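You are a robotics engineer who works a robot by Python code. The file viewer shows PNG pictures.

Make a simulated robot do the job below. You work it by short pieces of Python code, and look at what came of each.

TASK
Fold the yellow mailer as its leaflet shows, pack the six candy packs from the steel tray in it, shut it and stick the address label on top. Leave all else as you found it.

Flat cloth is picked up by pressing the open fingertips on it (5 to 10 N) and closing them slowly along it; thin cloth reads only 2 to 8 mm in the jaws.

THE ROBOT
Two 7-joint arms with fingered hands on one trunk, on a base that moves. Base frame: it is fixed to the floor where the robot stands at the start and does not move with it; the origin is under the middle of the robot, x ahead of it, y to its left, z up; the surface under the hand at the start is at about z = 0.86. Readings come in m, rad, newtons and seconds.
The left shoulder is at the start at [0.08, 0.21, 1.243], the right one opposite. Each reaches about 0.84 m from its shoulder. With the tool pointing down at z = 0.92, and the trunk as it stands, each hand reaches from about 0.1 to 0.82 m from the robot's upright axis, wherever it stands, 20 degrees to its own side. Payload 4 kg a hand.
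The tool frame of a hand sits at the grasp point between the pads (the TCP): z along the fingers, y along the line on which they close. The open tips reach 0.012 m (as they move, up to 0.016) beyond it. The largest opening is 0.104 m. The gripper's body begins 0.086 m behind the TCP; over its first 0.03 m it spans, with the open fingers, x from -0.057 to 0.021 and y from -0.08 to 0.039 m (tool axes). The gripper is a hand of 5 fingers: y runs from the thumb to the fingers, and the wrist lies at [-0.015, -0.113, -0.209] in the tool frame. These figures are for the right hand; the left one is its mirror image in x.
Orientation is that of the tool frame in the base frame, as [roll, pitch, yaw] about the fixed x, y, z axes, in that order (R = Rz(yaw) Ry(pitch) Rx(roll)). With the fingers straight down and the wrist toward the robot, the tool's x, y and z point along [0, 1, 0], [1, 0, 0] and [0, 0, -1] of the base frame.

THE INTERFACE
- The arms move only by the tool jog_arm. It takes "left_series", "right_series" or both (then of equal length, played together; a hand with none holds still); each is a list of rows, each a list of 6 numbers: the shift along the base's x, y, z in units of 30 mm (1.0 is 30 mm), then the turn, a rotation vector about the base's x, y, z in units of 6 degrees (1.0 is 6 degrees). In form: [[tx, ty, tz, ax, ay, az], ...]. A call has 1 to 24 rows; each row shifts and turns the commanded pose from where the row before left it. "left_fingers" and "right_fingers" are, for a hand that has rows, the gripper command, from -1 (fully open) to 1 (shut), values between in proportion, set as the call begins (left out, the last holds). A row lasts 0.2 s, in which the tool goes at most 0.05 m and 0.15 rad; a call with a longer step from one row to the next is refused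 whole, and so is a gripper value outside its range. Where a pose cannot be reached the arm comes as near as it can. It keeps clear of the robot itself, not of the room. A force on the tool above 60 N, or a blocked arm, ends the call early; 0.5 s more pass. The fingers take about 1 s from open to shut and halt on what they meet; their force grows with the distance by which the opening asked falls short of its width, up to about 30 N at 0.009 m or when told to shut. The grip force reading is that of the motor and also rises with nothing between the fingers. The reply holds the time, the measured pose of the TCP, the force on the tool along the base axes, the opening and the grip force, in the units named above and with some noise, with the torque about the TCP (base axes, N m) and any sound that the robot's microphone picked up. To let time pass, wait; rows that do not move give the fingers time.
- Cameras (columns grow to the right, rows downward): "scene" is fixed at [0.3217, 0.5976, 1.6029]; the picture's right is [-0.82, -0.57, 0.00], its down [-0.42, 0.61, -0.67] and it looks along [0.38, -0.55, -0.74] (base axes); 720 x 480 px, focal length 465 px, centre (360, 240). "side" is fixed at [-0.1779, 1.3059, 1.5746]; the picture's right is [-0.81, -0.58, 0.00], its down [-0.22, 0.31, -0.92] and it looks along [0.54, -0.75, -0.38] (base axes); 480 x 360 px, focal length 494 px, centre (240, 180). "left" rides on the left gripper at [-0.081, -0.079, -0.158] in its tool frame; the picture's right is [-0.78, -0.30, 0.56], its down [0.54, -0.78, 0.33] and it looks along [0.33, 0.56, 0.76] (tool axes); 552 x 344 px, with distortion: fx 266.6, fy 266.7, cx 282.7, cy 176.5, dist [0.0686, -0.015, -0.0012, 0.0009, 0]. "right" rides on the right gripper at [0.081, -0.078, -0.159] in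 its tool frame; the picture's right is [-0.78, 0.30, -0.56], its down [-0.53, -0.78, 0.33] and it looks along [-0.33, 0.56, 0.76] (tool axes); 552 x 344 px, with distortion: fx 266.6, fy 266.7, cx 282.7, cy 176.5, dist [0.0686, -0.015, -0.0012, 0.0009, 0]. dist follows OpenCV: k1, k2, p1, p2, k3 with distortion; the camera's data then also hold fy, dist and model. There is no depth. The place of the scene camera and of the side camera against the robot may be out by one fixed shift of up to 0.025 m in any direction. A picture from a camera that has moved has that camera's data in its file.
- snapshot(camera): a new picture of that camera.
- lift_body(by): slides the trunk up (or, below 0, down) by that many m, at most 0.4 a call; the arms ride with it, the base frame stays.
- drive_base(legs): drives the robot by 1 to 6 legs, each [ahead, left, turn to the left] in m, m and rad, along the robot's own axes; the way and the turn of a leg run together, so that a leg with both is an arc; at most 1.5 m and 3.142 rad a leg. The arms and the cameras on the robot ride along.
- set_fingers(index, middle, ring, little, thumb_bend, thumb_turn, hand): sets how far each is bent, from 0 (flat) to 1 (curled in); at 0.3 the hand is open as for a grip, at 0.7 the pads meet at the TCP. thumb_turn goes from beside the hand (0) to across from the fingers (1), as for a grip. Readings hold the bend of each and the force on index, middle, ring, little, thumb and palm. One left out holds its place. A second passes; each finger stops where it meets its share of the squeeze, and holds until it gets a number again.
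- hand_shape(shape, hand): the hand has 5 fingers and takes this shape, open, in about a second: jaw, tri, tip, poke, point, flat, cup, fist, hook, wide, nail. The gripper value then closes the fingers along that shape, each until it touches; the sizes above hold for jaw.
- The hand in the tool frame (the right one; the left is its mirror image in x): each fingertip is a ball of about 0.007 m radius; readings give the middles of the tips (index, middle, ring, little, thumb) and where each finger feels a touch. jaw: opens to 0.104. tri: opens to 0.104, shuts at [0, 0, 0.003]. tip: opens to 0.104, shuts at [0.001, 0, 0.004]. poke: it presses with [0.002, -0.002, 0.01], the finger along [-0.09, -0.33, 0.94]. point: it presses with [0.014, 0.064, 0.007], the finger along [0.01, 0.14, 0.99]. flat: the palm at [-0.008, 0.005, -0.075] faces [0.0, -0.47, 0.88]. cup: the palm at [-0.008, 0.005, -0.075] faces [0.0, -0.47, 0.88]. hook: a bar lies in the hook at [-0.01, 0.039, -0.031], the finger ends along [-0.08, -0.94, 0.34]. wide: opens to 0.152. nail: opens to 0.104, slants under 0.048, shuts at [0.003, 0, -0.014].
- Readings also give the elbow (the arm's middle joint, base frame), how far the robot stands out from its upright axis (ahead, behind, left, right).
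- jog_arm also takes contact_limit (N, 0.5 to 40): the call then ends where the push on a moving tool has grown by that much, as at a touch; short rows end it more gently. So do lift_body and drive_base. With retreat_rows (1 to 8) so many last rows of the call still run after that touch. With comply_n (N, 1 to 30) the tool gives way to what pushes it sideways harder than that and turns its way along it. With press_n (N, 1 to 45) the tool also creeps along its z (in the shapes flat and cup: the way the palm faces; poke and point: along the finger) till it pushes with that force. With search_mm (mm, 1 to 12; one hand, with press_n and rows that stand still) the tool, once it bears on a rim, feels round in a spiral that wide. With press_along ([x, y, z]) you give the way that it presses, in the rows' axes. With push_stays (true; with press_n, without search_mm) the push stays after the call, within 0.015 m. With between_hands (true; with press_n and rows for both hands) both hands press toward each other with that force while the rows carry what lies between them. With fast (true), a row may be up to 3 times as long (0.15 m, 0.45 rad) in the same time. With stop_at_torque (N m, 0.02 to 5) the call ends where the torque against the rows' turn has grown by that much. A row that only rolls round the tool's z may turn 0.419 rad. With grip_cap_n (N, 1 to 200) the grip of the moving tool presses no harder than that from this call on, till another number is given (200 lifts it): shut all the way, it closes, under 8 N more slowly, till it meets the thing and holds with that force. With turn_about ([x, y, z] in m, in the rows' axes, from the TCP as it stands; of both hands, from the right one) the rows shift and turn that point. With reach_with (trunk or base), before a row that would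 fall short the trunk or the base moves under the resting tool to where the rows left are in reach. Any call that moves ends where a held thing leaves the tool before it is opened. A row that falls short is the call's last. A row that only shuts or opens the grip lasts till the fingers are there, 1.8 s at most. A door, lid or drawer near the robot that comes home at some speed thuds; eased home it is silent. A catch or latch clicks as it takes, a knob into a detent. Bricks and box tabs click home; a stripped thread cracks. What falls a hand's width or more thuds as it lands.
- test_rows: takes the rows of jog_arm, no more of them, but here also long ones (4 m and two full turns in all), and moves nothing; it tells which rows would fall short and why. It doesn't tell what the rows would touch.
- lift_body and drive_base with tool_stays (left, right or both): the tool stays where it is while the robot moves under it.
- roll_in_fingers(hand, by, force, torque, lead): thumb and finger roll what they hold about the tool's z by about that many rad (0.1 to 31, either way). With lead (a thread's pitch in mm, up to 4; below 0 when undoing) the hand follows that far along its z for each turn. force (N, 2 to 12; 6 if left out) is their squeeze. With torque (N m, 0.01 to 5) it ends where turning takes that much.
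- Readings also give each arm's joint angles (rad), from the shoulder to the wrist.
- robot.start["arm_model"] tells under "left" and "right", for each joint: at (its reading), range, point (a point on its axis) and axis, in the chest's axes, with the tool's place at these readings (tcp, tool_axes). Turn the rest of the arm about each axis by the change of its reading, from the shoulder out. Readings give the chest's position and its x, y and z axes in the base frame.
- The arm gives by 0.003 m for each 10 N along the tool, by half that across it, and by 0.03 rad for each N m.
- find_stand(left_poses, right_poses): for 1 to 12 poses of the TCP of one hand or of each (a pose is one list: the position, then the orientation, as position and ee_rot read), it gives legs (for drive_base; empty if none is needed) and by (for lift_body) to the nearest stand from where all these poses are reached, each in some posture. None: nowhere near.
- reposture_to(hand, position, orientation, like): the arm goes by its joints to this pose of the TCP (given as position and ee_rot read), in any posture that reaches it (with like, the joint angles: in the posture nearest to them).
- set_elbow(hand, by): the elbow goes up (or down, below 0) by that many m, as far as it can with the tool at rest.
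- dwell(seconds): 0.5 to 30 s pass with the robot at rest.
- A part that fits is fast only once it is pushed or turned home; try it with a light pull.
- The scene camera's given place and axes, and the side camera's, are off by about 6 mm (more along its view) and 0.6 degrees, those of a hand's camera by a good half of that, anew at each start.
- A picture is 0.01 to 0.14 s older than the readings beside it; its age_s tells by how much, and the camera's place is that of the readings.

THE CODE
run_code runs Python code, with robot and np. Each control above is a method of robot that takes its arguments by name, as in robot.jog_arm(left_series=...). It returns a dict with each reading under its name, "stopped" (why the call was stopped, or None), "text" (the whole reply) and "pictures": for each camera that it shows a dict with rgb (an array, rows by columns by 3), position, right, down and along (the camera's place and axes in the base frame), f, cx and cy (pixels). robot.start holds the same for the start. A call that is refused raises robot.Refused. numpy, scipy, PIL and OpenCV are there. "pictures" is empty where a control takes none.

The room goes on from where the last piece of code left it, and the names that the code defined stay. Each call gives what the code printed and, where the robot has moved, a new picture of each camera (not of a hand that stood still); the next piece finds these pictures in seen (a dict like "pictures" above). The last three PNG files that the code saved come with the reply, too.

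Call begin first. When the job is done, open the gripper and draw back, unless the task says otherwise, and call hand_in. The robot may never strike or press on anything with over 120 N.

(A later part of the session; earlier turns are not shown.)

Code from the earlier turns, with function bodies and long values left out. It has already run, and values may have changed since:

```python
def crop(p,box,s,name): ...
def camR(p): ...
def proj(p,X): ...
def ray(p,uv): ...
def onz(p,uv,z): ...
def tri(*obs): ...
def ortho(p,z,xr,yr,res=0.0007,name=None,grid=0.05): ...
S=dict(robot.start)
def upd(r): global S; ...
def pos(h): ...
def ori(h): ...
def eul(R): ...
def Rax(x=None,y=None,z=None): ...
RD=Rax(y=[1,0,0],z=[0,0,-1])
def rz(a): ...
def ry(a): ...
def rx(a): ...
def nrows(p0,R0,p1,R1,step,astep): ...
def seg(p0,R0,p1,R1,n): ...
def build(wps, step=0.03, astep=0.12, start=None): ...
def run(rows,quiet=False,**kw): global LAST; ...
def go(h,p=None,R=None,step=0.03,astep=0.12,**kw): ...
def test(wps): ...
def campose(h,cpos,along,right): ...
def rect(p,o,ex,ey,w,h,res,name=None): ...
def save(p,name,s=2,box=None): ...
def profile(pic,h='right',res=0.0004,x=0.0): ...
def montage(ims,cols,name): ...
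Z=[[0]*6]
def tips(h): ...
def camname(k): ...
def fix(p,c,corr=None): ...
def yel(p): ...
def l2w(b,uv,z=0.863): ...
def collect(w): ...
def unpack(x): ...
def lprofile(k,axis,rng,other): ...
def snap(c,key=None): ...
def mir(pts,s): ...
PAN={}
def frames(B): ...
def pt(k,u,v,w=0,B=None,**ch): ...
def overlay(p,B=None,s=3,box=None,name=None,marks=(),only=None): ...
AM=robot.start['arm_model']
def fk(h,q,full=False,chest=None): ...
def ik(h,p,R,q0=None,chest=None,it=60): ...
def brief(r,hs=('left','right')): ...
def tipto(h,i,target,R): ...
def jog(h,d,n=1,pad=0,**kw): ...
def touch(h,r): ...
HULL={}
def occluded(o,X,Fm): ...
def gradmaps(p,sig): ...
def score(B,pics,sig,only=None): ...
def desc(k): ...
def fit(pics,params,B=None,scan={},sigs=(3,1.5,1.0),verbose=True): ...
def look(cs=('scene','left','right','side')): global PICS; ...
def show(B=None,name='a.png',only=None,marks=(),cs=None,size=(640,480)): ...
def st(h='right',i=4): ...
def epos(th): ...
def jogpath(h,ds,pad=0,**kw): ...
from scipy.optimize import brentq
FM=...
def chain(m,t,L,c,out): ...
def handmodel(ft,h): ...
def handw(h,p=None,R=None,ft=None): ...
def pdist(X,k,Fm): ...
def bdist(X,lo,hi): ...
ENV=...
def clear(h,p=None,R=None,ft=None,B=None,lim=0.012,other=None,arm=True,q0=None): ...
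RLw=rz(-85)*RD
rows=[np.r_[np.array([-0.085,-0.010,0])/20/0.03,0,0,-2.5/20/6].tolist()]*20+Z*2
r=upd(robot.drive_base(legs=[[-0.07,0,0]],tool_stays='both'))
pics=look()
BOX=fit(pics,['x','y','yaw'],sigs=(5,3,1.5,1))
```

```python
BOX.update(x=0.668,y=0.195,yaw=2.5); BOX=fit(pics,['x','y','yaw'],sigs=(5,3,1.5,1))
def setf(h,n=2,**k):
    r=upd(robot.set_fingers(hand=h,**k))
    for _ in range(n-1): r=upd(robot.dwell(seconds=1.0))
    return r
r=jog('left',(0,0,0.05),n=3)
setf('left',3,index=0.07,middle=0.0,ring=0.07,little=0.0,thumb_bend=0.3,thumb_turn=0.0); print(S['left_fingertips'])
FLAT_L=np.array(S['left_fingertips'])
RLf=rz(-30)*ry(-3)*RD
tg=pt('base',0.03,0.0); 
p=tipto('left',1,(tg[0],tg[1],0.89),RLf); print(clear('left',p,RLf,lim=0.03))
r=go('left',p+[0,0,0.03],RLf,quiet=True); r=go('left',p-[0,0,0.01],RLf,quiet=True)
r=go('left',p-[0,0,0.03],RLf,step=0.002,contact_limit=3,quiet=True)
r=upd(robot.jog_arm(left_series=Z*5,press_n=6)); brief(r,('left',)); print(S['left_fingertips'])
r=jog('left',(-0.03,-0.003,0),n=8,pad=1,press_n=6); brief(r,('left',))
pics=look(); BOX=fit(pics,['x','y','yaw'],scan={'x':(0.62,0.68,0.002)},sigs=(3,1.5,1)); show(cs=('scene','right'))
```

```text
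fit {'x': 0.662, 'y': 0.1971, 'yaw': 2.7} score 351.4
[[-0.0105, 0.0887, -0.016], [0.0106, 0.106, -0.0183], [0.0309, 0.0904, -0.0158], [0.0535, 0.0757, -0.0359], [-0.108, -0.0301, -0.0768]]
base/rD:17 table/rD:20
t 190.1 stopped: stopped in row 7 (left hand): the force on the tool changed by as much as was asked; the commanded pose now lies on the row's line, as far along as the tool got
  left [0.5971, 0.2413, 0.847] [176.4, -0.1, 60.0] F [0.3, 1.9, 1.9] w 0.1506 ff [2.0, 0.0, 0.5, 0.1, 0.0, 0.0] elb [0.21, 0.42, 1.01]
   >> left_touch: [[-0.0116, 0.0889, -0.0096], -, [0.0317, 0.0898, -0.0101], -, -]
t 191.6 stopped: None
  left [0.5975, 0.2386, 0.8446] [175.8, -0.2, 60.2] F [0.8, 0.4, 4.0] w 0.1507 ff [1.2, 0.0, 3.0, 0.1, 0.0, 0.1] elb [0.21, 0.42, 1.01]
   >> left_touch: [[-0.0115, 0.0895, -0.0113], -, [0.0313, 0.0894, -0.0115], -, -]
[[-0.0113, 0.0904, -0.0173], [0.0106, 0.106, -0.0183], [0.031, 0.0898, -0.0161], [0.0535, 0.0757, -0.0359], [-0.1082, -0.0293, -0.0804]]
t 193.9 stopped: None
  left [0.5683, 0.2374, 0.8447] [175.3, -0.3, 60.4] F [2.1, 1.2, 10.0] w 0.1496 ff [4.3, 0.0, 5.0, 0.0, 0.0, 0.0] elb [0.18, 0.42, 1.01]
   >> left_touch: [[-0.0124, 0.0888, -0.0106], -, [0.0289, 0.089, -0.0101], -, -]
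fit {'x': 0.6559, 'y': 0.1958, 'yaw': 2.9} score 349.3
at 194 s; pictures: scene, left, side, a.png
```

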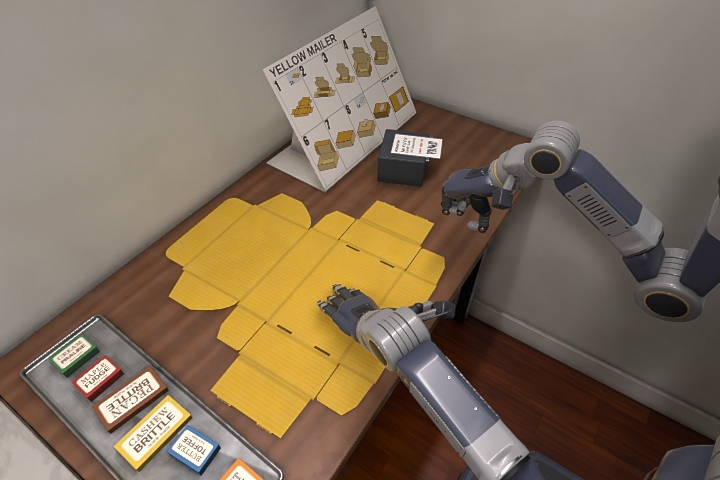

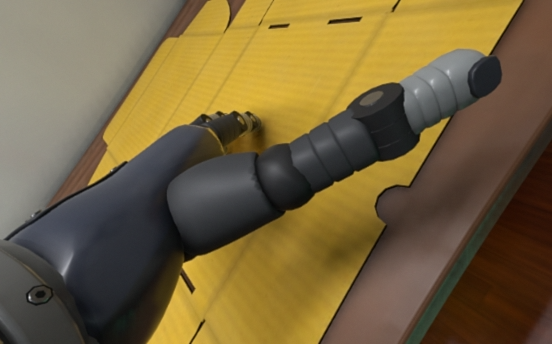

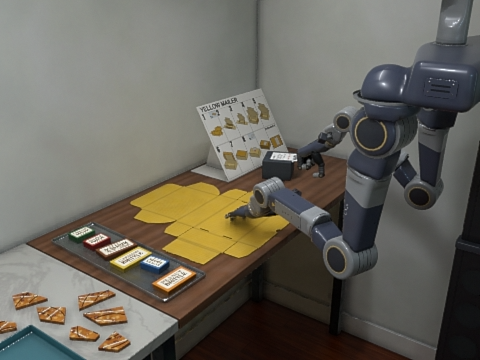

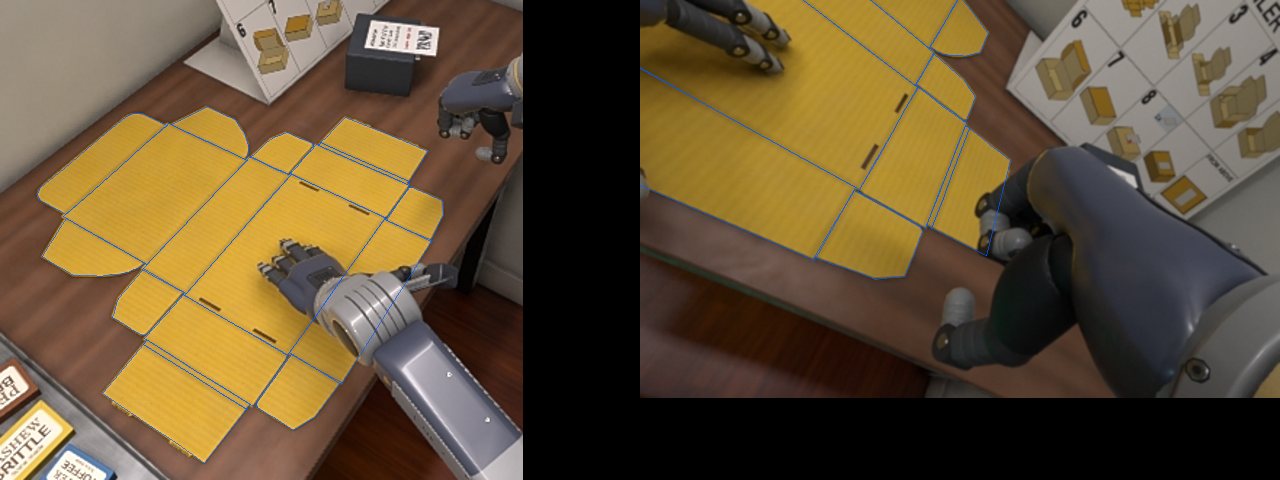

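```python
r=jog('left',(0,0,0.06),n=3)
for h in ('left','right'): upd(robot.hand_shape(shape='poke',hand=h))
upd(robot.dwell(seconds=1))
RL=rz(-15)*RD; RR=rz(15)*RD
tl=pt('base',0.090,0.228); tr=pt('base',0.090,-0.228); tl[2]=tr[2]=0.868
pl=tipto('left',0,tl,RL); pr_=tipto('right',0,tr,RR)
print(clear('left',pl,RL,lim=0.03)); print(clear('right',pr_,RR,lim=0.03))
r=run(build([{'left':(pl+[0,0,0.06],RL),'right':(pr_+[0,0,0.06],RR)},{'left':(pl+[0,0,0.012],RL),'right':(pr_+[0,0,0.012],RR)}]))
def down(h,d=0.02,f=2,step=0.002):
    global r
    r=upd(robot.jog_arm(**{h+'_series':[[0,0,-step/0.03,0,0,0]]*int(round(d/step))},contact_limit=f)); return r
down('left'); st('left',0); down('right'); st('right',0)
pics=look(); show(cs=('left','right'))
```

```text
table/iD:1 IL/iD:8 GL/iD:21 eBL/iD:25 SL/iD:26
table/iD:1 IR/iD:8 GR/iD:21 eBR/iD:25 SR/iD:26
t 202.5 stopped: None
  left [0.7345, 0.4347, 0.8855] [180.0, -0.1, 75.1] F [-0.6, 0.4, 0.2] w 0.0 ff [0.1, 0.0, 0.0, 0.0, 0.1, 0.0] elb [0.33, 0.45, 1.07]
  right [0.7568, -0.0284, 0.8835] [180.0, 0.1, 105.1] F [0.8, -0.8, 0.0] w 0.0 ff [0.0, 0.0, 0.0, 0.0, 0.0, 0.0] elb [0.35, -0.09, 1.1]
[0.7329 0.431  0.8693] [-0.3, -0.2, 0.1] 0.0 None stopped in row 9 (left hand): the force on the tool changed by as much as was asked; the commanded pose now lies on the row's line, as far along as the tool got
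[ 0.7557 -0.0281  0.8678] [-0.2, -0.4, 0.3] 0.4  [[0.0052, 0.0032, 0.0112], -, -, -, -] stopped in row 9 (right hand): the force on the tool changed by as much as was asked; the commanded pose now lies on the row's line, as far along as the tool got
at 207 s; pictures: scene, right, left, side, a.png
```

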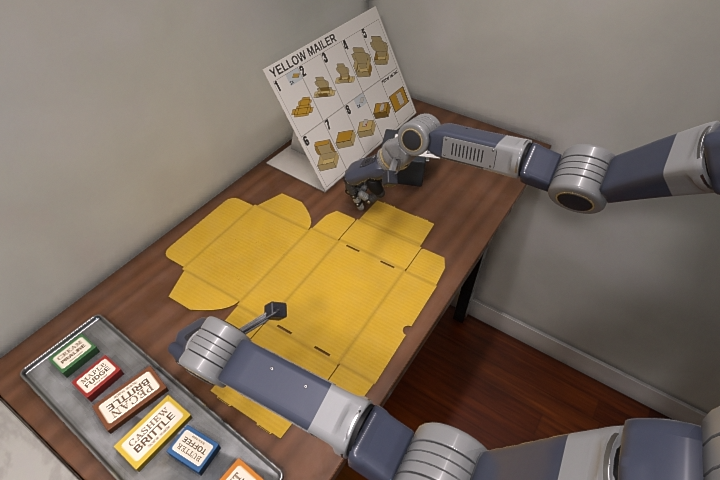

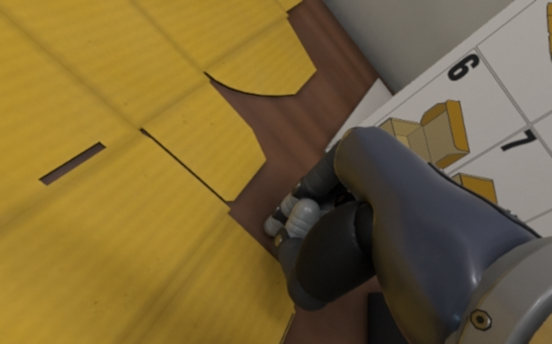

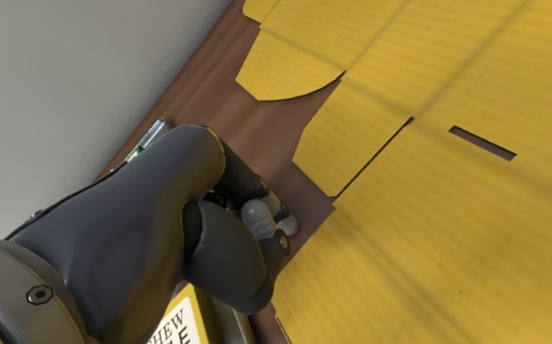

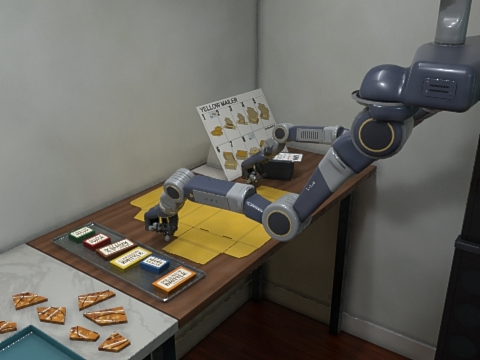

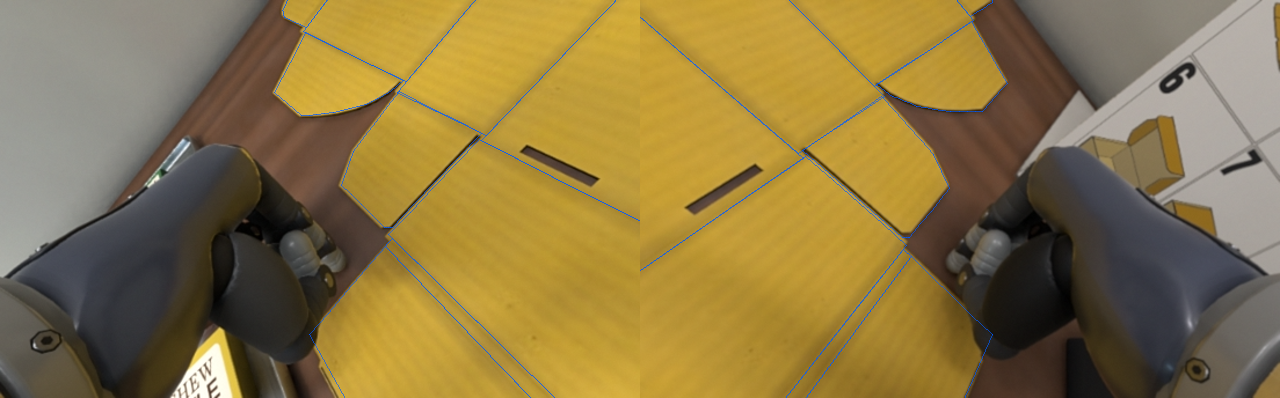

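```python
def both(dl,dr,n,pad=0,**kw):
    f=lambda d:[np.r_[np.array(d,float)/n/0.03,0,0,0].tolist()]*n+Z*pad
    return upd(robot.jog_arm(left_series=f(dl),right_series=f(dr),**kw))
r=both((-0.014,0,-0.001),(-0.030,0,-0.0005),8); brief(r)
r=both((0.665-tips('left')[0,0],-0.008,0),(0.665-tips('right')[0,0],-0.008,0),14); brief(r)
pics=look(); BOX.update(yaw=0); BOX=fit(pics,['x','y','yaw'],scan={'x':(0.56,0.66,0.002)},sigs=(5,3,1.5,1)); show(cs=('scene','right'))
```

```text
t 209.4 stopped: None
  left [0.7222, 0.4337, 0.8708] [180.0, -0.1, 75.1] F [0.0, -0.4, 1.0] w 0.0 ff [1.0, 0.0, 0.1, 0.0, 0.0, 0.0] elb [0.31, 0.44, 1.06]
  right [0.7267, -0.0273, 0.8705] [-179.9, 0.1, 105.1] F [0.4, 0.5, 0.4] w 0.0 ff [1.2, 0.0, 0.0, 0.0, 0.0, 0.0] elb [0.32, -0.1, 1.08]
   >> left_touch: [[-0.0032, -0.0014, 0.0078], -, -, -, -]
   >> right_touch: [[0.0022, -0.0046, 0.0084], -, -, -, -]
t 212.8 stopped: None
  left [0.6635, 0.4241, 0.872] [179.9, -0.1, 75.2] F [1.7, -0.5, 2.7] w 0.0 ff [3.3, 0.0, 0.1, 0.0, 0.0, 0.0] elb [0.26, 0.44, 1.03]
  right [0.666, -0.0369, 0.8713] [180.0, 0.1, 105.1] F [0.9, 0.2, 1.7] w 0.0 ff [2.8, 0.1, 0.1, 0.1, 0.0, 0.0] elb [0.26, -0.1, 1.04]
   >> left_touch: [[-0.0022, -0.0002, 0.0087], -, -, -, -]
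   >> right_touch: [[0.003, -0.0015, 0.0083], -, -, -, -]
fit {'x': 0.5916, 'y': 0.194, 'yaw': 0.3} score 296.6
at 213 s; pictures: scene, right, left, side, a.png
```

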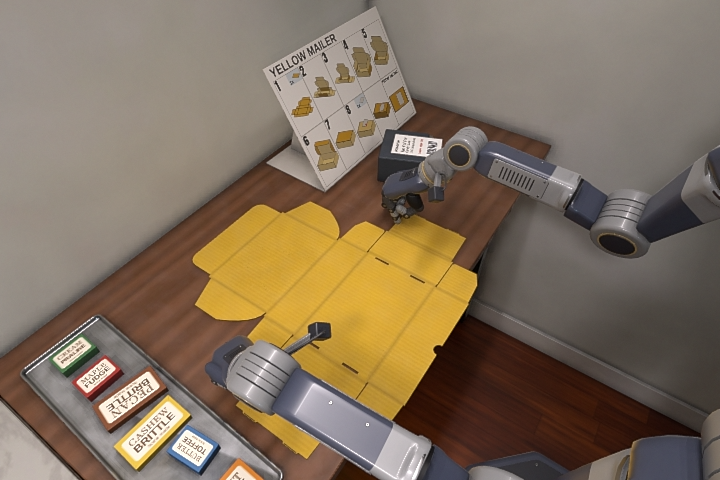

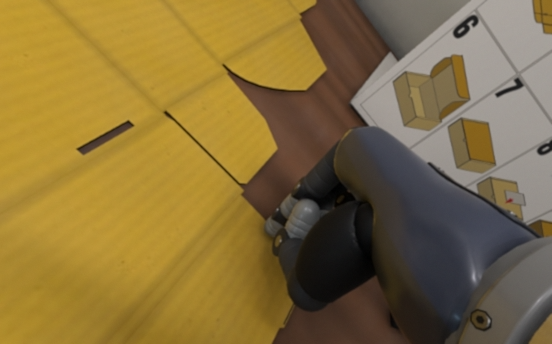

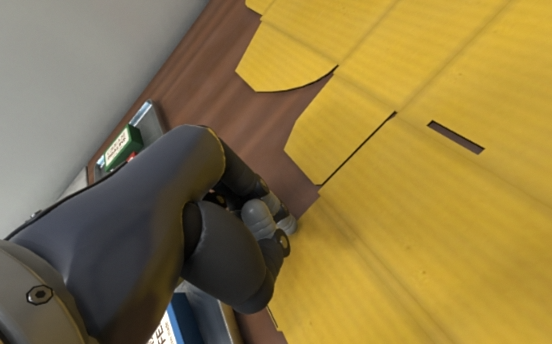

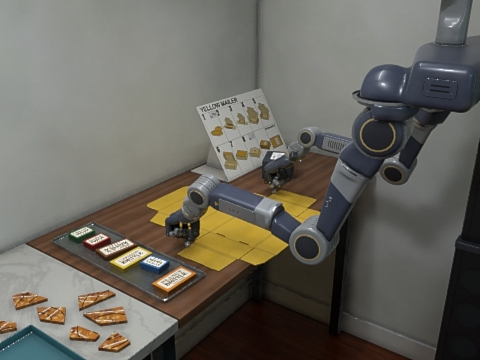

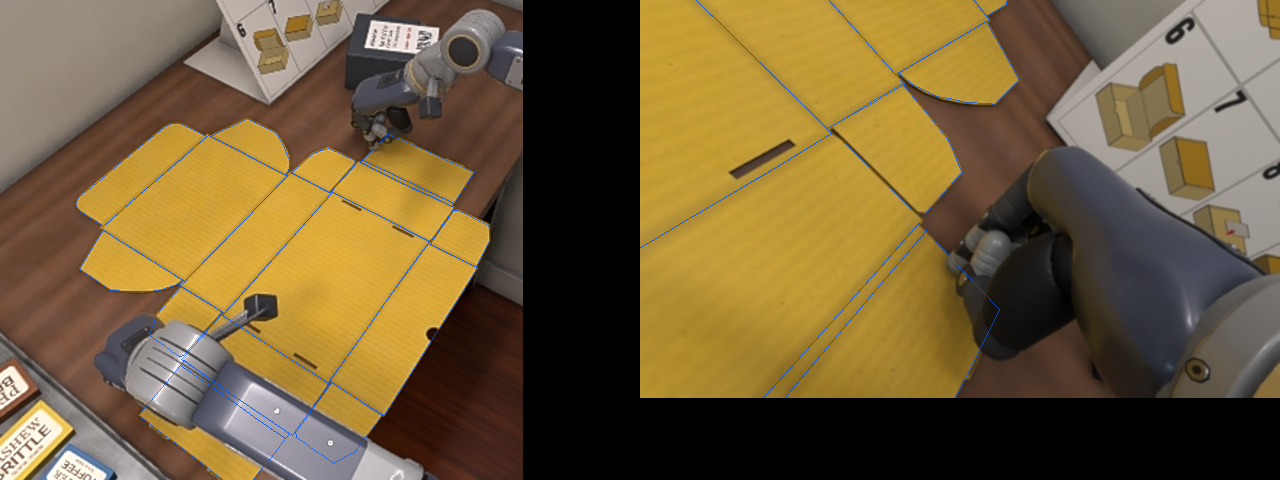

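```python
r=both((0.005,0,0.09),(0.005,0,0.09),5)
def thumbhook(h):
    upd(robot.hand_shape(shape='nail',hand=h)); upd(robot.jog_arm(**{h+'_series':Z*7,h+'_fingers':0.2})); setf(h,2,index=1)
thumbhook('right'); print(S['right_fingertips'])
upd(robot.hand_shape(shape='wide',hand='left')); upd(robot.dwell(seconds=1))
RH=rz(10)*ry(-20)*RD
VF=-0.04
def fpos(th,ov=0.009,w=-0.009): return pt('F',-0.1515+ov,VF,w,F=th)
hold=pt('base',0.0,0.028); hold[2]=0.855
for th,ov in ((0,0.009),(30,0.011),(60,0.014),(90,0.014),(120,0.014),(135,0.014)):
    print(th,clear('right',tipto('right',4,fpos(th,ov),RH),RH,B=dict(BOX,F=th),other=(hold,RLw),lim=0.015))
print(clear('left',hold,RLw,B=dict(BOX,F=135),lim=0.03))
pre=fpos(0)+[-0.035,0,-0.008]
r=run(build([{'left':(hold+[0,0,0.07],RLw),'right':(tipto('right',4,pre+[0,-0.03,0.08],RH),RH)},{'left':(hold+[0,0,0.015],RLw),'right':(tipto('right',4,pre,RH),RH)}]))
def press(h,n,d=0.025):
    global r
    down(h,d,3); r=upd(robot.jog_arm(**{h+'_series':Z*6},press_n=n,push_stays=True)); brief(r,(h,))
press('left',12)
r=go('right',tipto('right',4,fpos(0)+[0,0,-0.005],RH),RH,step=0.008)
pics=look(); show(cs=('scene','right'),marks=[tips('right')[4]])
```

```text
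[[0.0047, -0.0072, -0.0568], [-0.0089, -0.0038, -0.0472], [-0.0244, -0.007, -0.0553], [-0.0357, -0.0082, -0.0628], [0.001, -0.0286, -0.016]]
0 F/tD:0 table/mM:12
30 F/tD:0
60 F/tD:0
90 F/tD:0 other-20:palm/iP:9
120 other-20:palm/iP:-8 F/tD:-0
135 other-20:mP/iP:-13 F/tD:0
base/mD:-2 table/mD:1 F/tP:1 SL/tD:6 eFL/tM:16
t 225.8 stopped: None
  left [0.5886, 0.2216, 0.8715] [180.0, -0.1, 5.3] F [-0.4, -0.2, 0.0] w 0.1513 ff [0.1, 0.0, 0.0, 0.0, 0.1, 0.0] elb [0.3, 0.42, 1.05]
  right [0.4443, 0.1575, 0.8381] [159.8, 0.2, 99.8] F [-0.7, -1.7, 2.7] w 0.0343 ff [0.0, 3.2, 0.0, 0.0, 0.0, 0.1] elb [-0.02, 0.07, 1.06]
   >> right_touch: [-, [-0.0105, 0.0013, -0.0236], -, -, -]
t 229.9 stopped: None
  left [0.591, 0.2222, 0.8545] [179.1, -0.6, 5.3] F [-1.0, 3.1, 11.9] w 0.152 ff [0.0, 7.7, 0.1, 0.1, 5.0, 0.1] elb [0.3, 0.42, 1.05]
   >> left_touch: [-, [0.0081, 0.0877, -0.0076], -, -, [0.0008, -0.0836, -0.0101]]
   >> right_touch: [-, [-0.0104, 0.0008, -0.0237], -, -, -]
t 232.1 stopped: None
  right [0.4832, 0.1583, 0.8423] [160.0, 0.1, 99.8] F [-0.1, 0.3, -0.4] w 0.0343 ff [0.0, 0.1, 0.0, 0.0, 0.1, 0.0] elb [0.02, 0.06, 1.04]
   >> left_touch: [-, [0.0084, 0.0877, -0.0064], -, -, [0.0, -0.0839, -0.0095]]
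at 232 s; pictures: scene, right, left, side, a.png
```

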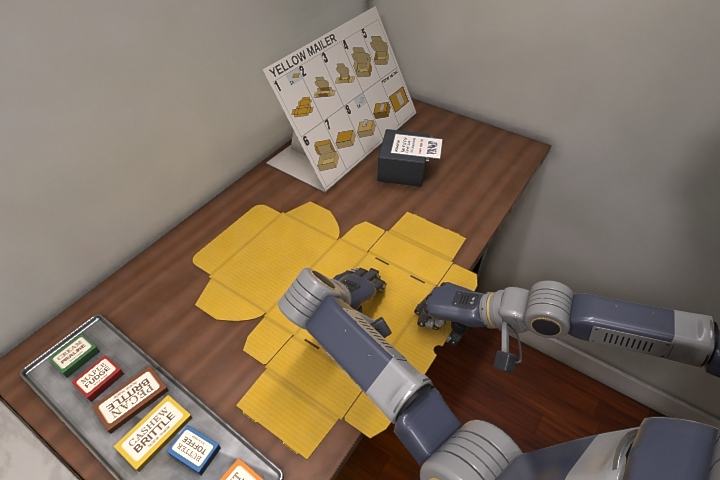

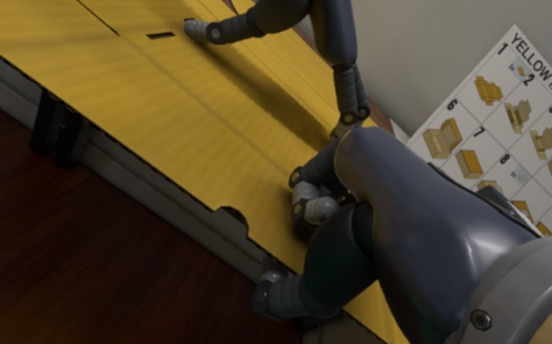

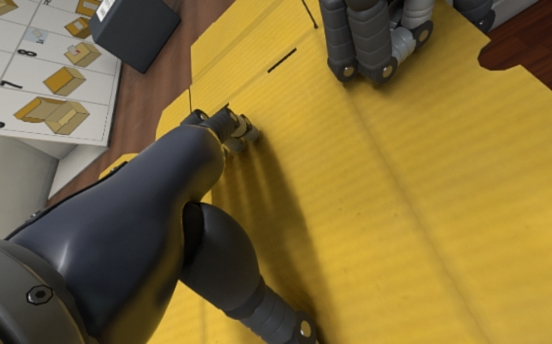

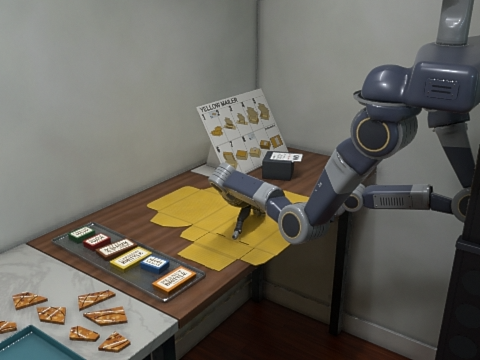

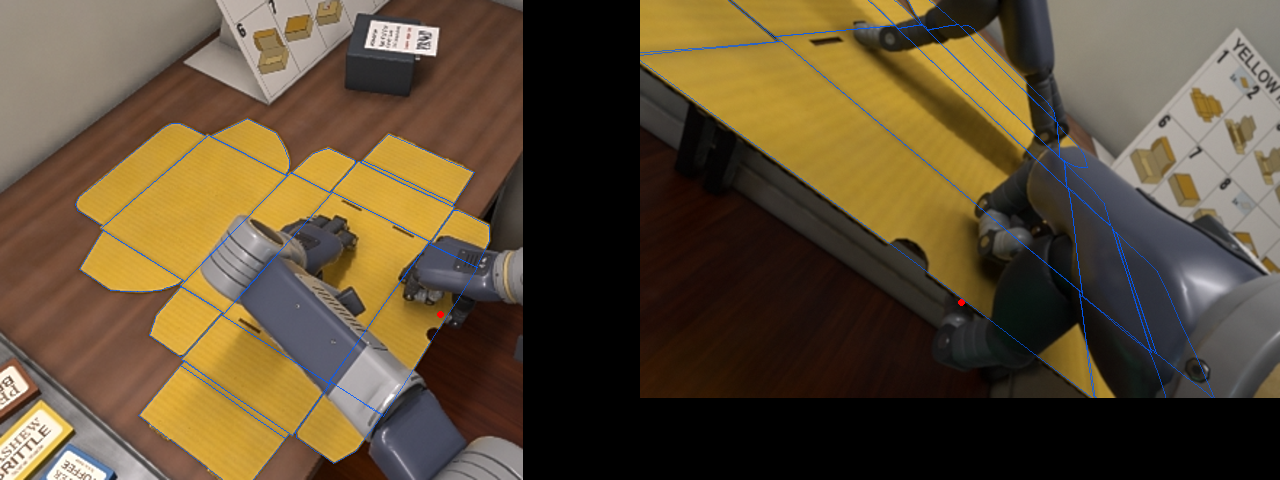

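```python
def tippath(h,i,pts,Rs=None,pad=0,step=0.012,**kw):
    global r
    Rs=Rs or [ori(h)]*len(pts)
    rows=build([{h:(tipto(h,i,p,R),R)} for p,R in zip(pts,Rs)],step)
    rows[h]+=Z*pad; r=run(rows,quiet=True,**kw); return r
def ovf(th): return min(0.014,0.009+th/60*0.005)
for a0,a1 in ((0,10),(10,20),(20,30),(30,45),(45,60),(60,70)):
    tippath('right',4,[fpos(t,ovf(t)) for t in np.arange(a0+5 if a0 else 0,a1+1,5)],[RH]*9,pad=2); print(a1,end=' '); st()
pics=look(); BOX=fit(pics,['x','y','yaw','F'],scan={'F':(0,90,2)})
tippath('right',4,[fpos(t,0.013) for t in (60,50)],[RH]*9,pad=2); st()
tippath('right',4,[fpos(t,0.011) for t in (40,)],[RH]*9,pad=2); st()
tippath('right',4,[fpos(t,0.010) for t in (30,)],[RH]*9,pad=2); st()
tippath('right',4,[fpos(t,0.009) for t in (20,)],[RH]*9,pad=2); st()
pics=look(); BOX=fit(pics,['x','y','yaw','F'],scan={'F':(0,90,2)}); show(cs=('scene','right'))
```

```text
10 [0.4498 0.1529 0.8593] [-0.4, -1.3, -1.7] 2.1  [-, -, -, -, [0.0013, -0.0269, -0.02]] None
20 [0.4496 0.1523 0.8737] [-0.4, -0.6, -4.2] 4.5  [-, -, -, -, [0.0008, -0.0255, -0.0187]] None
30 [0.4565 0.1515 0.8831] [-3.4, -2.8, -3.6] 5.5  [-, -, -, -, [0.0005, -0.0267, -0.0176]] None
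45 [0.464  0.1523 0.8982] [-4.0, -2.3, -4.0] 5.5  [-, -, -, -, [0.0007, -0.0251, -0.0175]] None
60 [0.4752 0.1548 0.9076] [-3.7, -2.6, -3.6] 5.2  [-, -, -, -, [-0.0011, -0.0252, -0.0148]] None
70 [0.4842 0.1552 0.9133] [-3.4, -1.8, -4.0] 4.7  [-, -, -, -, [-0.0007, -0.025, -0.0142]] None
fit {'x': 0.5945, 'y': 0.1943, 'yaw': 0.3, 'F': 69.1} score 268.1
[0.4736 0.1533 0.9036] [-1.0, 0.4, -2.0] 2.0  [-, -, -, -, [0.0006, -0.023, -0.0159]] None
[0.4608 0.1529 0.897 ] [-1.1, -1.4, -0.4] 0.6  [-, -, -, -, [-0.0001, -0.0219, -0.0182]] None
[0.4571 0.1529 0.884 ] [0.5, 0.3, 0.3] 0.0 None None
[0.4543 0.1539 0.8762] [1.0, 0.4, 0.8] 0.0 None None
fit {'x': 0.5936, 'y': 0.1934, 'yaw': 0.3, 'F': 37.9} score 314.8
at 243 s; pictures: scene, right, side, a.png
```

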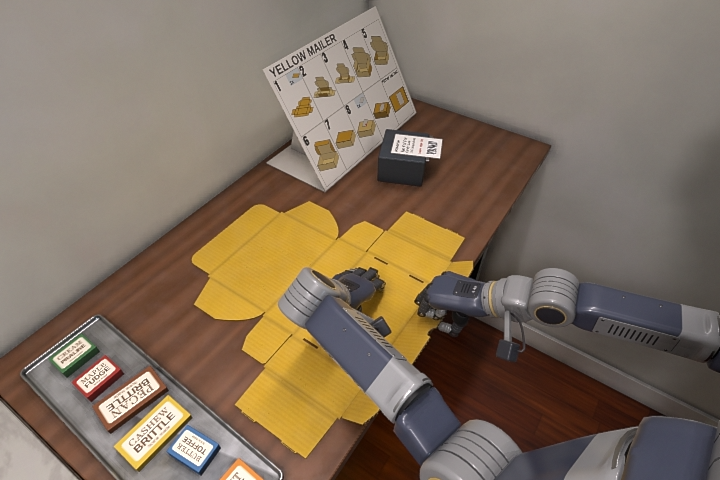

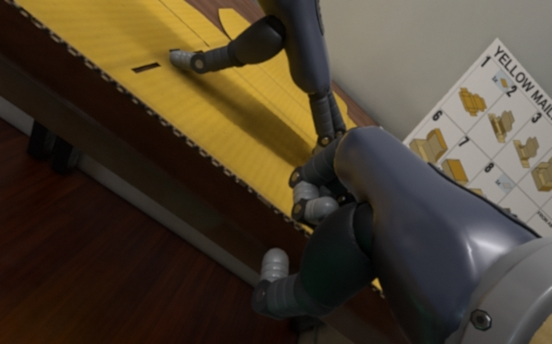

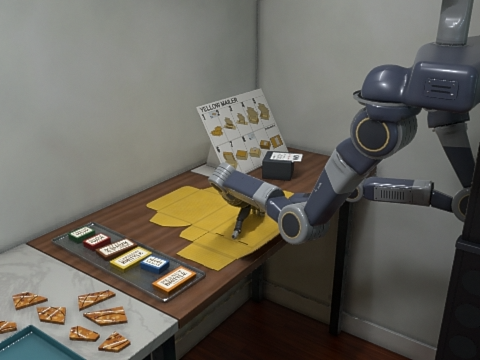

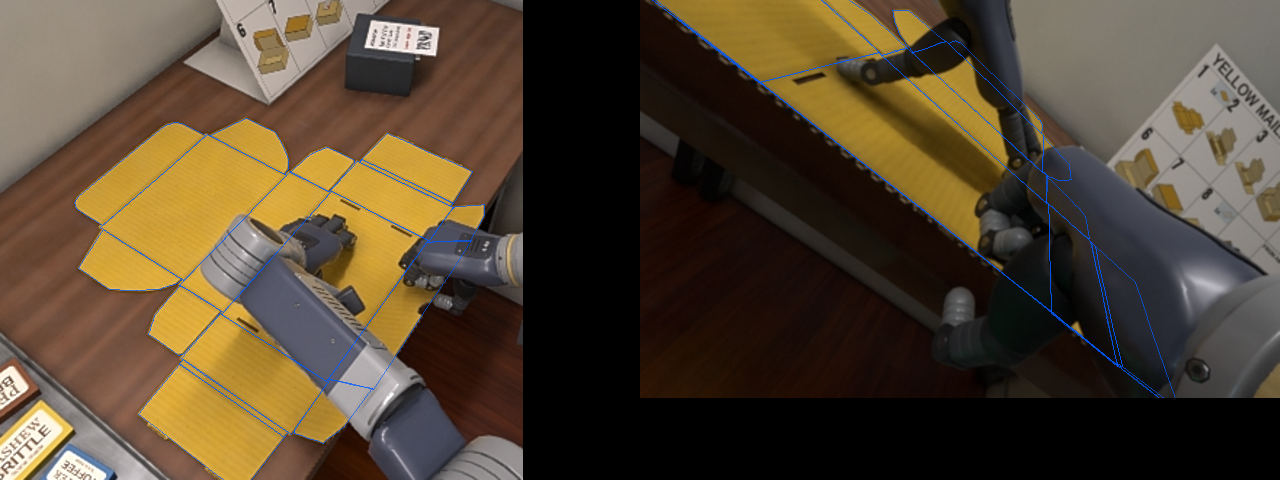

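```python
print(S['right_finger forces'])
r=go('right',tipto('right',4,fpos(30,0.0)+[-0.012,0,0.008],RH),RH,step=0.008,quiet=True); print(S['right_finger forces'])
r=jog('right',(-0.012,0,0.02),n=3); r=jog('right',(0.0,-0.03,0.05),n=3); print(S['right_finger forces'])
r=jog('left',(0,0,0.08),n=4)
for h in ('left','right'): upd(robot.hand_shape(shape='jaw',hand=h))
setf('left',3,index=0.0,middle=0.0,ring=0.0,little=0.0,thumb_bend=0.3,thumb_turn=0.0)
setf('right',3,index=0.12,middle=0.07,ring=0.13,little=0.0,thumb_bend=0.3,thumb_turn=0.0)
print(S['left_fingertips'],S['right_fingertips'])
pics=look(); BOX=fit(pics,['x','y','yaw','F'],scan={'F':(0,90,2)})
import copy, contextlib
@contextlib.contextmanager
def stand(x,y,hd,z):
    old=(S['chest position'],S['chest axes']); S['chest position']=[x+0.003,y,z]; S['chest axes']=rz(hd).as_matrix().T.tolist()
    try: yield
    finally: S['chest position'],S['chest axes']=old
RLb=rz(-75)*ry(-22)*RD; RRh=rz(25)*ry(-5)*RD; RRf=rz(25)*ry(-15)*RD
def bpos(th,v=0.105,u=0.175): return pt('lid',u,v,-0.009,B=dict(BOX,B=th))
holdR=pt('base',0.02,0.02,0.009)
with stand(0.14,0.25,-20,1.28):
    q=None
    oth=(tipto('right',1,holdR,RRh),RRh)
    for th in (20,40,60,90,110,128):
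        print(th,clear('left',tipto('left',0,bpos(th),RLb),RLb,B=dict(BOX,B=th),other=oth,q0=q,lim=0.02)); q=clear.q; print('   ',q.round(2),fk('left',q,True)[2][3].round(2))
    print('hold',clear('right',*oth,B=dict(BOX,B=128),other=(tipto('left',0,bpos(128),RLb),RLb),lim=0.03),clear.q.round(2))
    print('front',clear('right',tipto('right',1,pt('F',-0.138,-0.02,0.009),RRf),RRf,other=(tipto('left',0,bpos(20),RLb),RLb),lim=0.03),clear.q.round(2),fk('right',clear.q,True)[2][3].round(2))
```

```text
[0.0, 0.0, 0.0, 0.0, 0.0, 0.0]
[0.0, 0.0, 0.1, 0.1, 0.0, 0.1]
[0.1, 0.0, 0.0, 0.0, 0.0, 0.1]
[[-0.0117, 0.0956, -0.0249], [0.0109, 0.1061, -0.0202], [0.034, 0.0969, -0.0245], [0.0537, 0.0755, -0.0361], [-0.1082, -0.0289, -0.0798]] [[0.0092, 0.0823, -0.0108], [-0.0107, 0.0967, -0.0111], [-0.0297, 0.0832, -0.0107], [-0.053, 0.0767, -0.0362], [0.1082, -0.0284, -0.0798]]
fit {'x': 0.593, 'y': 0.194, 'yaw': 0.2, 'F': 38.3} score 342.5
20 WL/mP:-10 lid/iD:-5 packs/wrist:7 B/iM:14 eBL/iM:16 table/mD:19 IL/tD:20
    [ 0.63  0.63  0.07  0.72  0.98 -1.51 -1.8 ] [0.44 0.46 1.03]
40 WL/mP:-11 lid/iD:-4 B/iD:17 eBL/iM:19
    [ 0.63  0.56  0.07  0.92  0.98 -1.59 -1.69] [0.43 0.46 1.02]
60 WL/iM:-9 lid/iD:-4 B/iD:17
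    [ 0.64  0.48  0.08  1.11  0.99 -1.67 -1.6 ] [0.4  0.45 1.01]
90 WL/iP:-10 lid/iD:-1 B/iD:17
    [ 0.66  0.34  0.09  1.36  1.01 -1.76 -1.53] [0.37 0.44 0.99]
110 WL/iP:-6 lid/iD:0 B/iD:17
    [ 0.68  0.24  0.1   1.48  1.02 -1.79 -1.53] [0.34 0.44 0.98]
128 lid/iD:0 WL/iP:1 B/iD:17
    [ 0.7   0.15  0.11  1.54  1.02 -1.8  -1.57] [0.31 0.43 0.98]
hold base/rD:-1 table/rD:2 F/tD:16 B/lD:20 lid/lD:20 [ 0.25  0.04 -0.95  1.71  0.1  -1.01 -0.1 ]
front F/rD:-5 [-0.22 -0.66 -0.21  2.11  0.37 -0.65 -0.65] [-0.06  0.05  1.06]
at 257 s; pictures: scene, right, left, side
```

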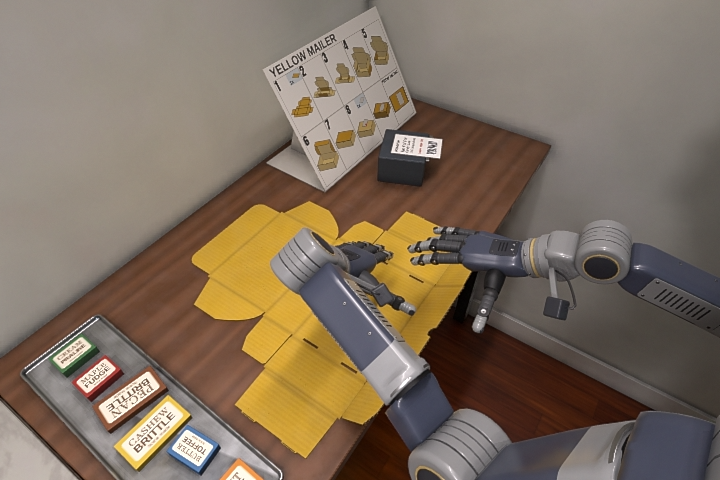

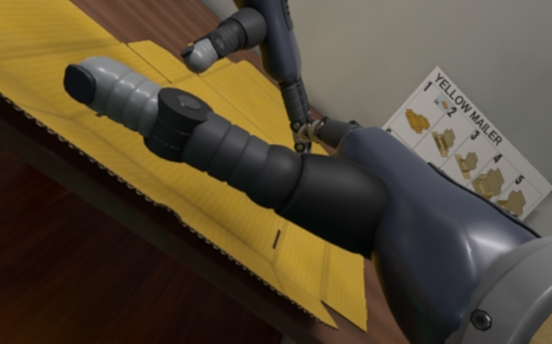

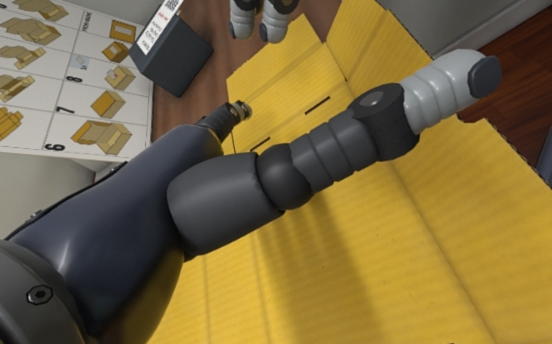

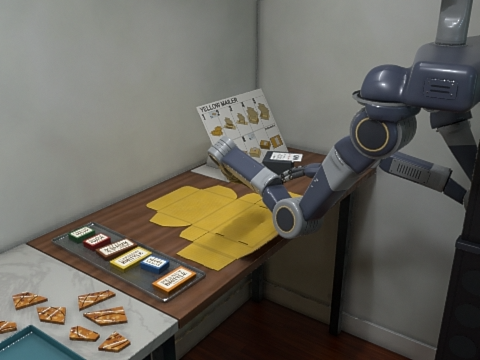

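```python
def driveto(x,y,hd,**kw):
    x0,y0,h0=S['robot x, y, heading']; dh=np.radians(hd)-h0; d=np.array([x-x0,y-y0]); hm=h0+dh/2
    loc=np.array([[np.cos(hm),np.sin(hm)],[-np.sin(hm),np.cos(hm)]])@d
    if abs(dh)>1e-3: loc*= (dh/2)/np.sin(dh/2)
    rr=upd(robot.drive_base(legs=[[float(loc[0]),float(loc[1]),float(dh)]],**kw)); print('stand',S['robot x, y, heading'],S['chest position'],rr['stopped']); return rr
r=both((0,0.05,0.09),(0,-0.02,0.07),5)
driveto(0.14,0.25,-20)
RLb=rz(-75)*ry(-18)*RD
inL=bpos(27); outL=inL+rz(-75).apply([-0.095,0,0]); print(inL,outL)
pLo=tipto('left',0,outL,RLb); print(clear('left',pLo,RLb,lim=0.03))
fr=pt('F',-0.140,-0.02,0.009); pRf=tipto('right',1,fr+[0,0,0.015],RRf); print(clear('right',pRf,RRf,lim=0.03))
w=[{'left':(pLo+[-0.03,0,0.08],RLb),'right':(pRf+[0,0,0.05],RRf)},{'left':(pLo,RLb),'right':(pRf,RRf)}]
test(w)
```

```text
stand [0.1404, 0.2509, -0.347] [0.1435, 0.2493, 1.3008] None
[0.76115559 0.29973318 0.89729102] [0.73656778 0.39149613 0.89729102]
packs/tD:7 tray/tD:29 eBL/iD:29 table/mD:29
F/iD:4
every row is in reach
left fingertips at the last pose, as now bent (base frame): [[0.736, 0.391, 0.897], [0.761, 0.386, 0.896], [0.78, 0.401, 0.897], [0.794, 0.43, 0.902], [0.608, 0.497, 0.911]]
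right fingertips at the last pose, as now bent (base frame): [[0.452, 0.187, 0.918], [0.472, 0.174, 0.921], [0.468, 0.151, 0.918], [0.466, 0.125, 0.94], [0.297, 0.224, 0.955]]
at 260 s; pictures: scene, right, left, side
```

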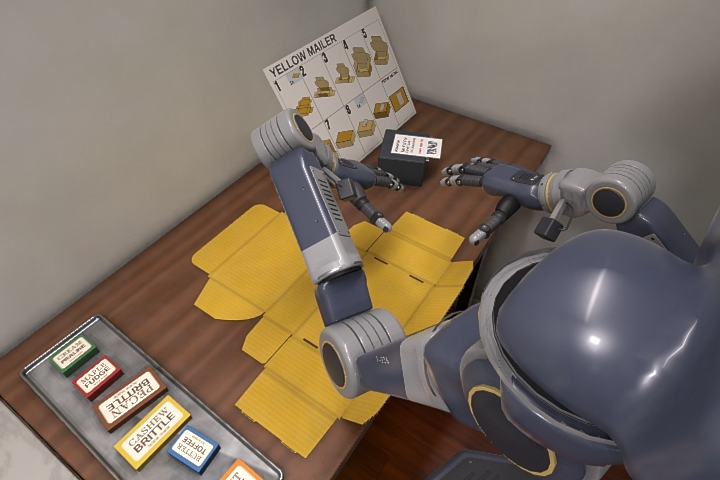

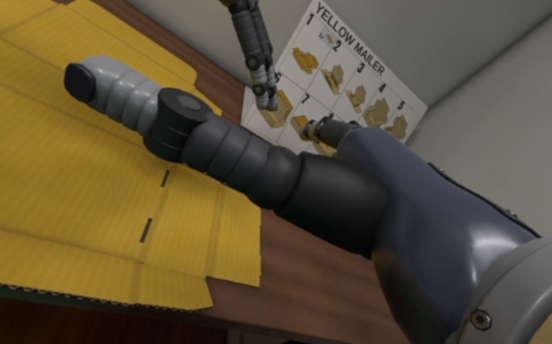

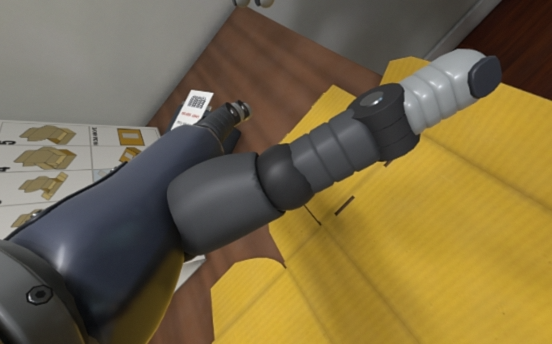

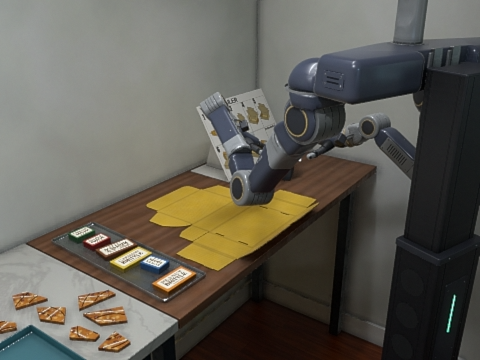

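```python
def pitched(phi,**k): 
    f=np.radians(phi); return dict(BOX,pitch=-phi,dz=0.0785*np.sin(f),x=BOX['x']-0.0785*(1-np.cos(f)),**k)
RLb=rz(-78)*rx(-22)*ry(-18)*RD
print(RLb.apply(np.array(S['left_fingertips'])-S['left_fingertips'][0]).round(3))
inL=bpos(34); dirL=rz(-78).apply([1,0,0]); outL=inL-dirL*0.095; print(inL,outL)
for phi in (0,10,19):
    print('out',phi,clear('left',tipto('left',0,outL,RLb),RLb,B=pitched(phi,B=-4*(phi>0)),lim=0.025))
for s in (0.06,0.03,0):
    print('in',s,clear('left',tipto('left',0,inL-dirL*s,RLb),RLb,B=pitched(19,B=-4),lim=0.025))
for th in (34,60,90,110,128):
    print(th,clear('left',tipto('left',0,bpos(th),RLb),RLb,B=dict(BOX,B=th),other=oth,lim=0.02))
RRf=rz(12)*ry(-28)*RD
def fpress(a): return pt('F',-0.1515,-0.02,0,F=a)+np.array([0.022,0.004,0.004])
for a in (38,8): print(a,fpress(a).round(3),clear('right',tipto('right',1,fpress(a),RRf),RRf,B=dict(BOX,F=a),lim=0.02),clear.q.round(2))
```

```text
[[ 0.     0.     0.   ]
 [ 0.022 -0.007 -0.01 ]
 [ 0.042  0.007 -0.017]
 [ 0.056  0.035 -0.02 ]
 [-0.111  0.115  0.049]]
[0.75612245 0.29971271 0.90800078] [0.73637084 0.39263673 0.90800078]
out 0 packs/lP:9 table/lD:21 j4:0.07
out 10 packs/lP:9 eBL/iD:10 table/lD:21 j4:0.07
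out 19 packs/lP:9 eBL/iD:19 table/lD:21 j4:0.07
in 0.06 eBL/iM:14 packs/palm:14 table/lD:21
in 0.03 WL/iM:12 eBL/iP:14 packs/palm:18 table/lD:21 B/iD:24
in 0 WL/iP:-0 lid/iM:13 eBL/iP:17 B/iM:19 table/lD:21
34 WL/iM:-9 lid/iD:-3 B/iD:17
60 WL/iP:-10 lid/iD:-1 B/iD:17
90 WL/iP:-2 lid/iD:0 B/iD:17 j6:-1.92
110 lid/iD:0 WL/iD:2 B/iD:17 j6:-1.96
128 lid/iD:0 WL/iD:2 B/mD:12 eBL/mM:17 j6:-1.97
38 [0.479 0.177 0.91 ] F/iD:-8 [-0.14 -0.74 -0.39  1.84  0.06 -0.01 -0.35]
8 [0.464 0.177 0.876] F/iD:-8 table/mD:13 [-0.18 -0.73 -0.36  1.71  0.09  0.11 -0.35]
at 260 s; pictures: none, as the robot has not moved
```

```python
upd(robot.lift_body(by=-0.03,tool_stays='both'))
outL=inL-dirL*0.085+[0,0,0.006]
pLo=tipto('left',0,outL,RLb); pRf=tipto('right',1,fpress(38)+[0,0,0.018],RRf)
w=[{'left':(pLo+[-0.03,0,0.09],RLb),'right':(pRf+[0,0,0.04],RRf)},{'left':(pLo+[0,0,0.02],RLb),'right':(pRf,RRf)}]
r=run(build(w))
tippath('right',1,[fpress(a)+[0,0,0.008] for a in (38,34,30,26)],pad=2,step=0.004); brief(r,('right',))
tippath('right',1,[fpress(a)+[0,0,0.008] for a in (22,18,14)],pad=2,step=0.004); brief(r,('right',))
pics=look(); B1=fit(pics,['x','y','yaw','pitch','dz','B','F'],B=pitched(12,B=-4,F=26),scan={'pitch':(-25,0,1)}); show(B1,cs=('scene','side'))
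```

```text
t 265.9 stopped: None
  left [0.7104, 0.4646, 0.882] [162.1, 21.8, 12.1] F [0.7, 0.2, 0.5] w 0.1517 ff [0.1, 0.1, 0.1, 0.0, 0.0, 0.0] elb [0.46, 0.56, 1.07]
  right [0.4002, 0.1715, 0.8722] [151.8, -0.1, 102.2] F [1.2, -0.4, -0.2] w 0.1493 ff [0.0, 0.0, 0.0, 0.0, 0.0, 0.0] elb [-0.09, 0.07, 1.08]
t 268.5 stopped: None
  right [0.3906, 0.1724, 0.8491] [151.8, -0.1, 102.2] F [1.5, -0.1, 0.4] w 0.1493 ff [0.1, 0.0, 0.1, 0.0, 0.0, 0.0] elb [-0.08, 0.06, 1.08]
t 270.7 stopped: None
  right [0.3831, 0.1711, 0.8388] [151.5, 0.1, 102.4] F [0.4, 1.2, 1.1] w 0.1493 ff [0.0, 0.0, 1.6, 0.0, 0.1, 0.0] elb [-0.09, 0.06, 1.08]
   >> right_touch: [-, -, [-0.0304, 0.0751, -0.0037], -, -]
fit {'x': 0.5916, 'y': 0.1921, 'yaw': 0.6, 'pitch': -2.1, 'dz': 0.001, 'B': -2.3, 'F': 17.3} score 360.5
at 271 s; pictures: scene, right, left, side, a.png
```

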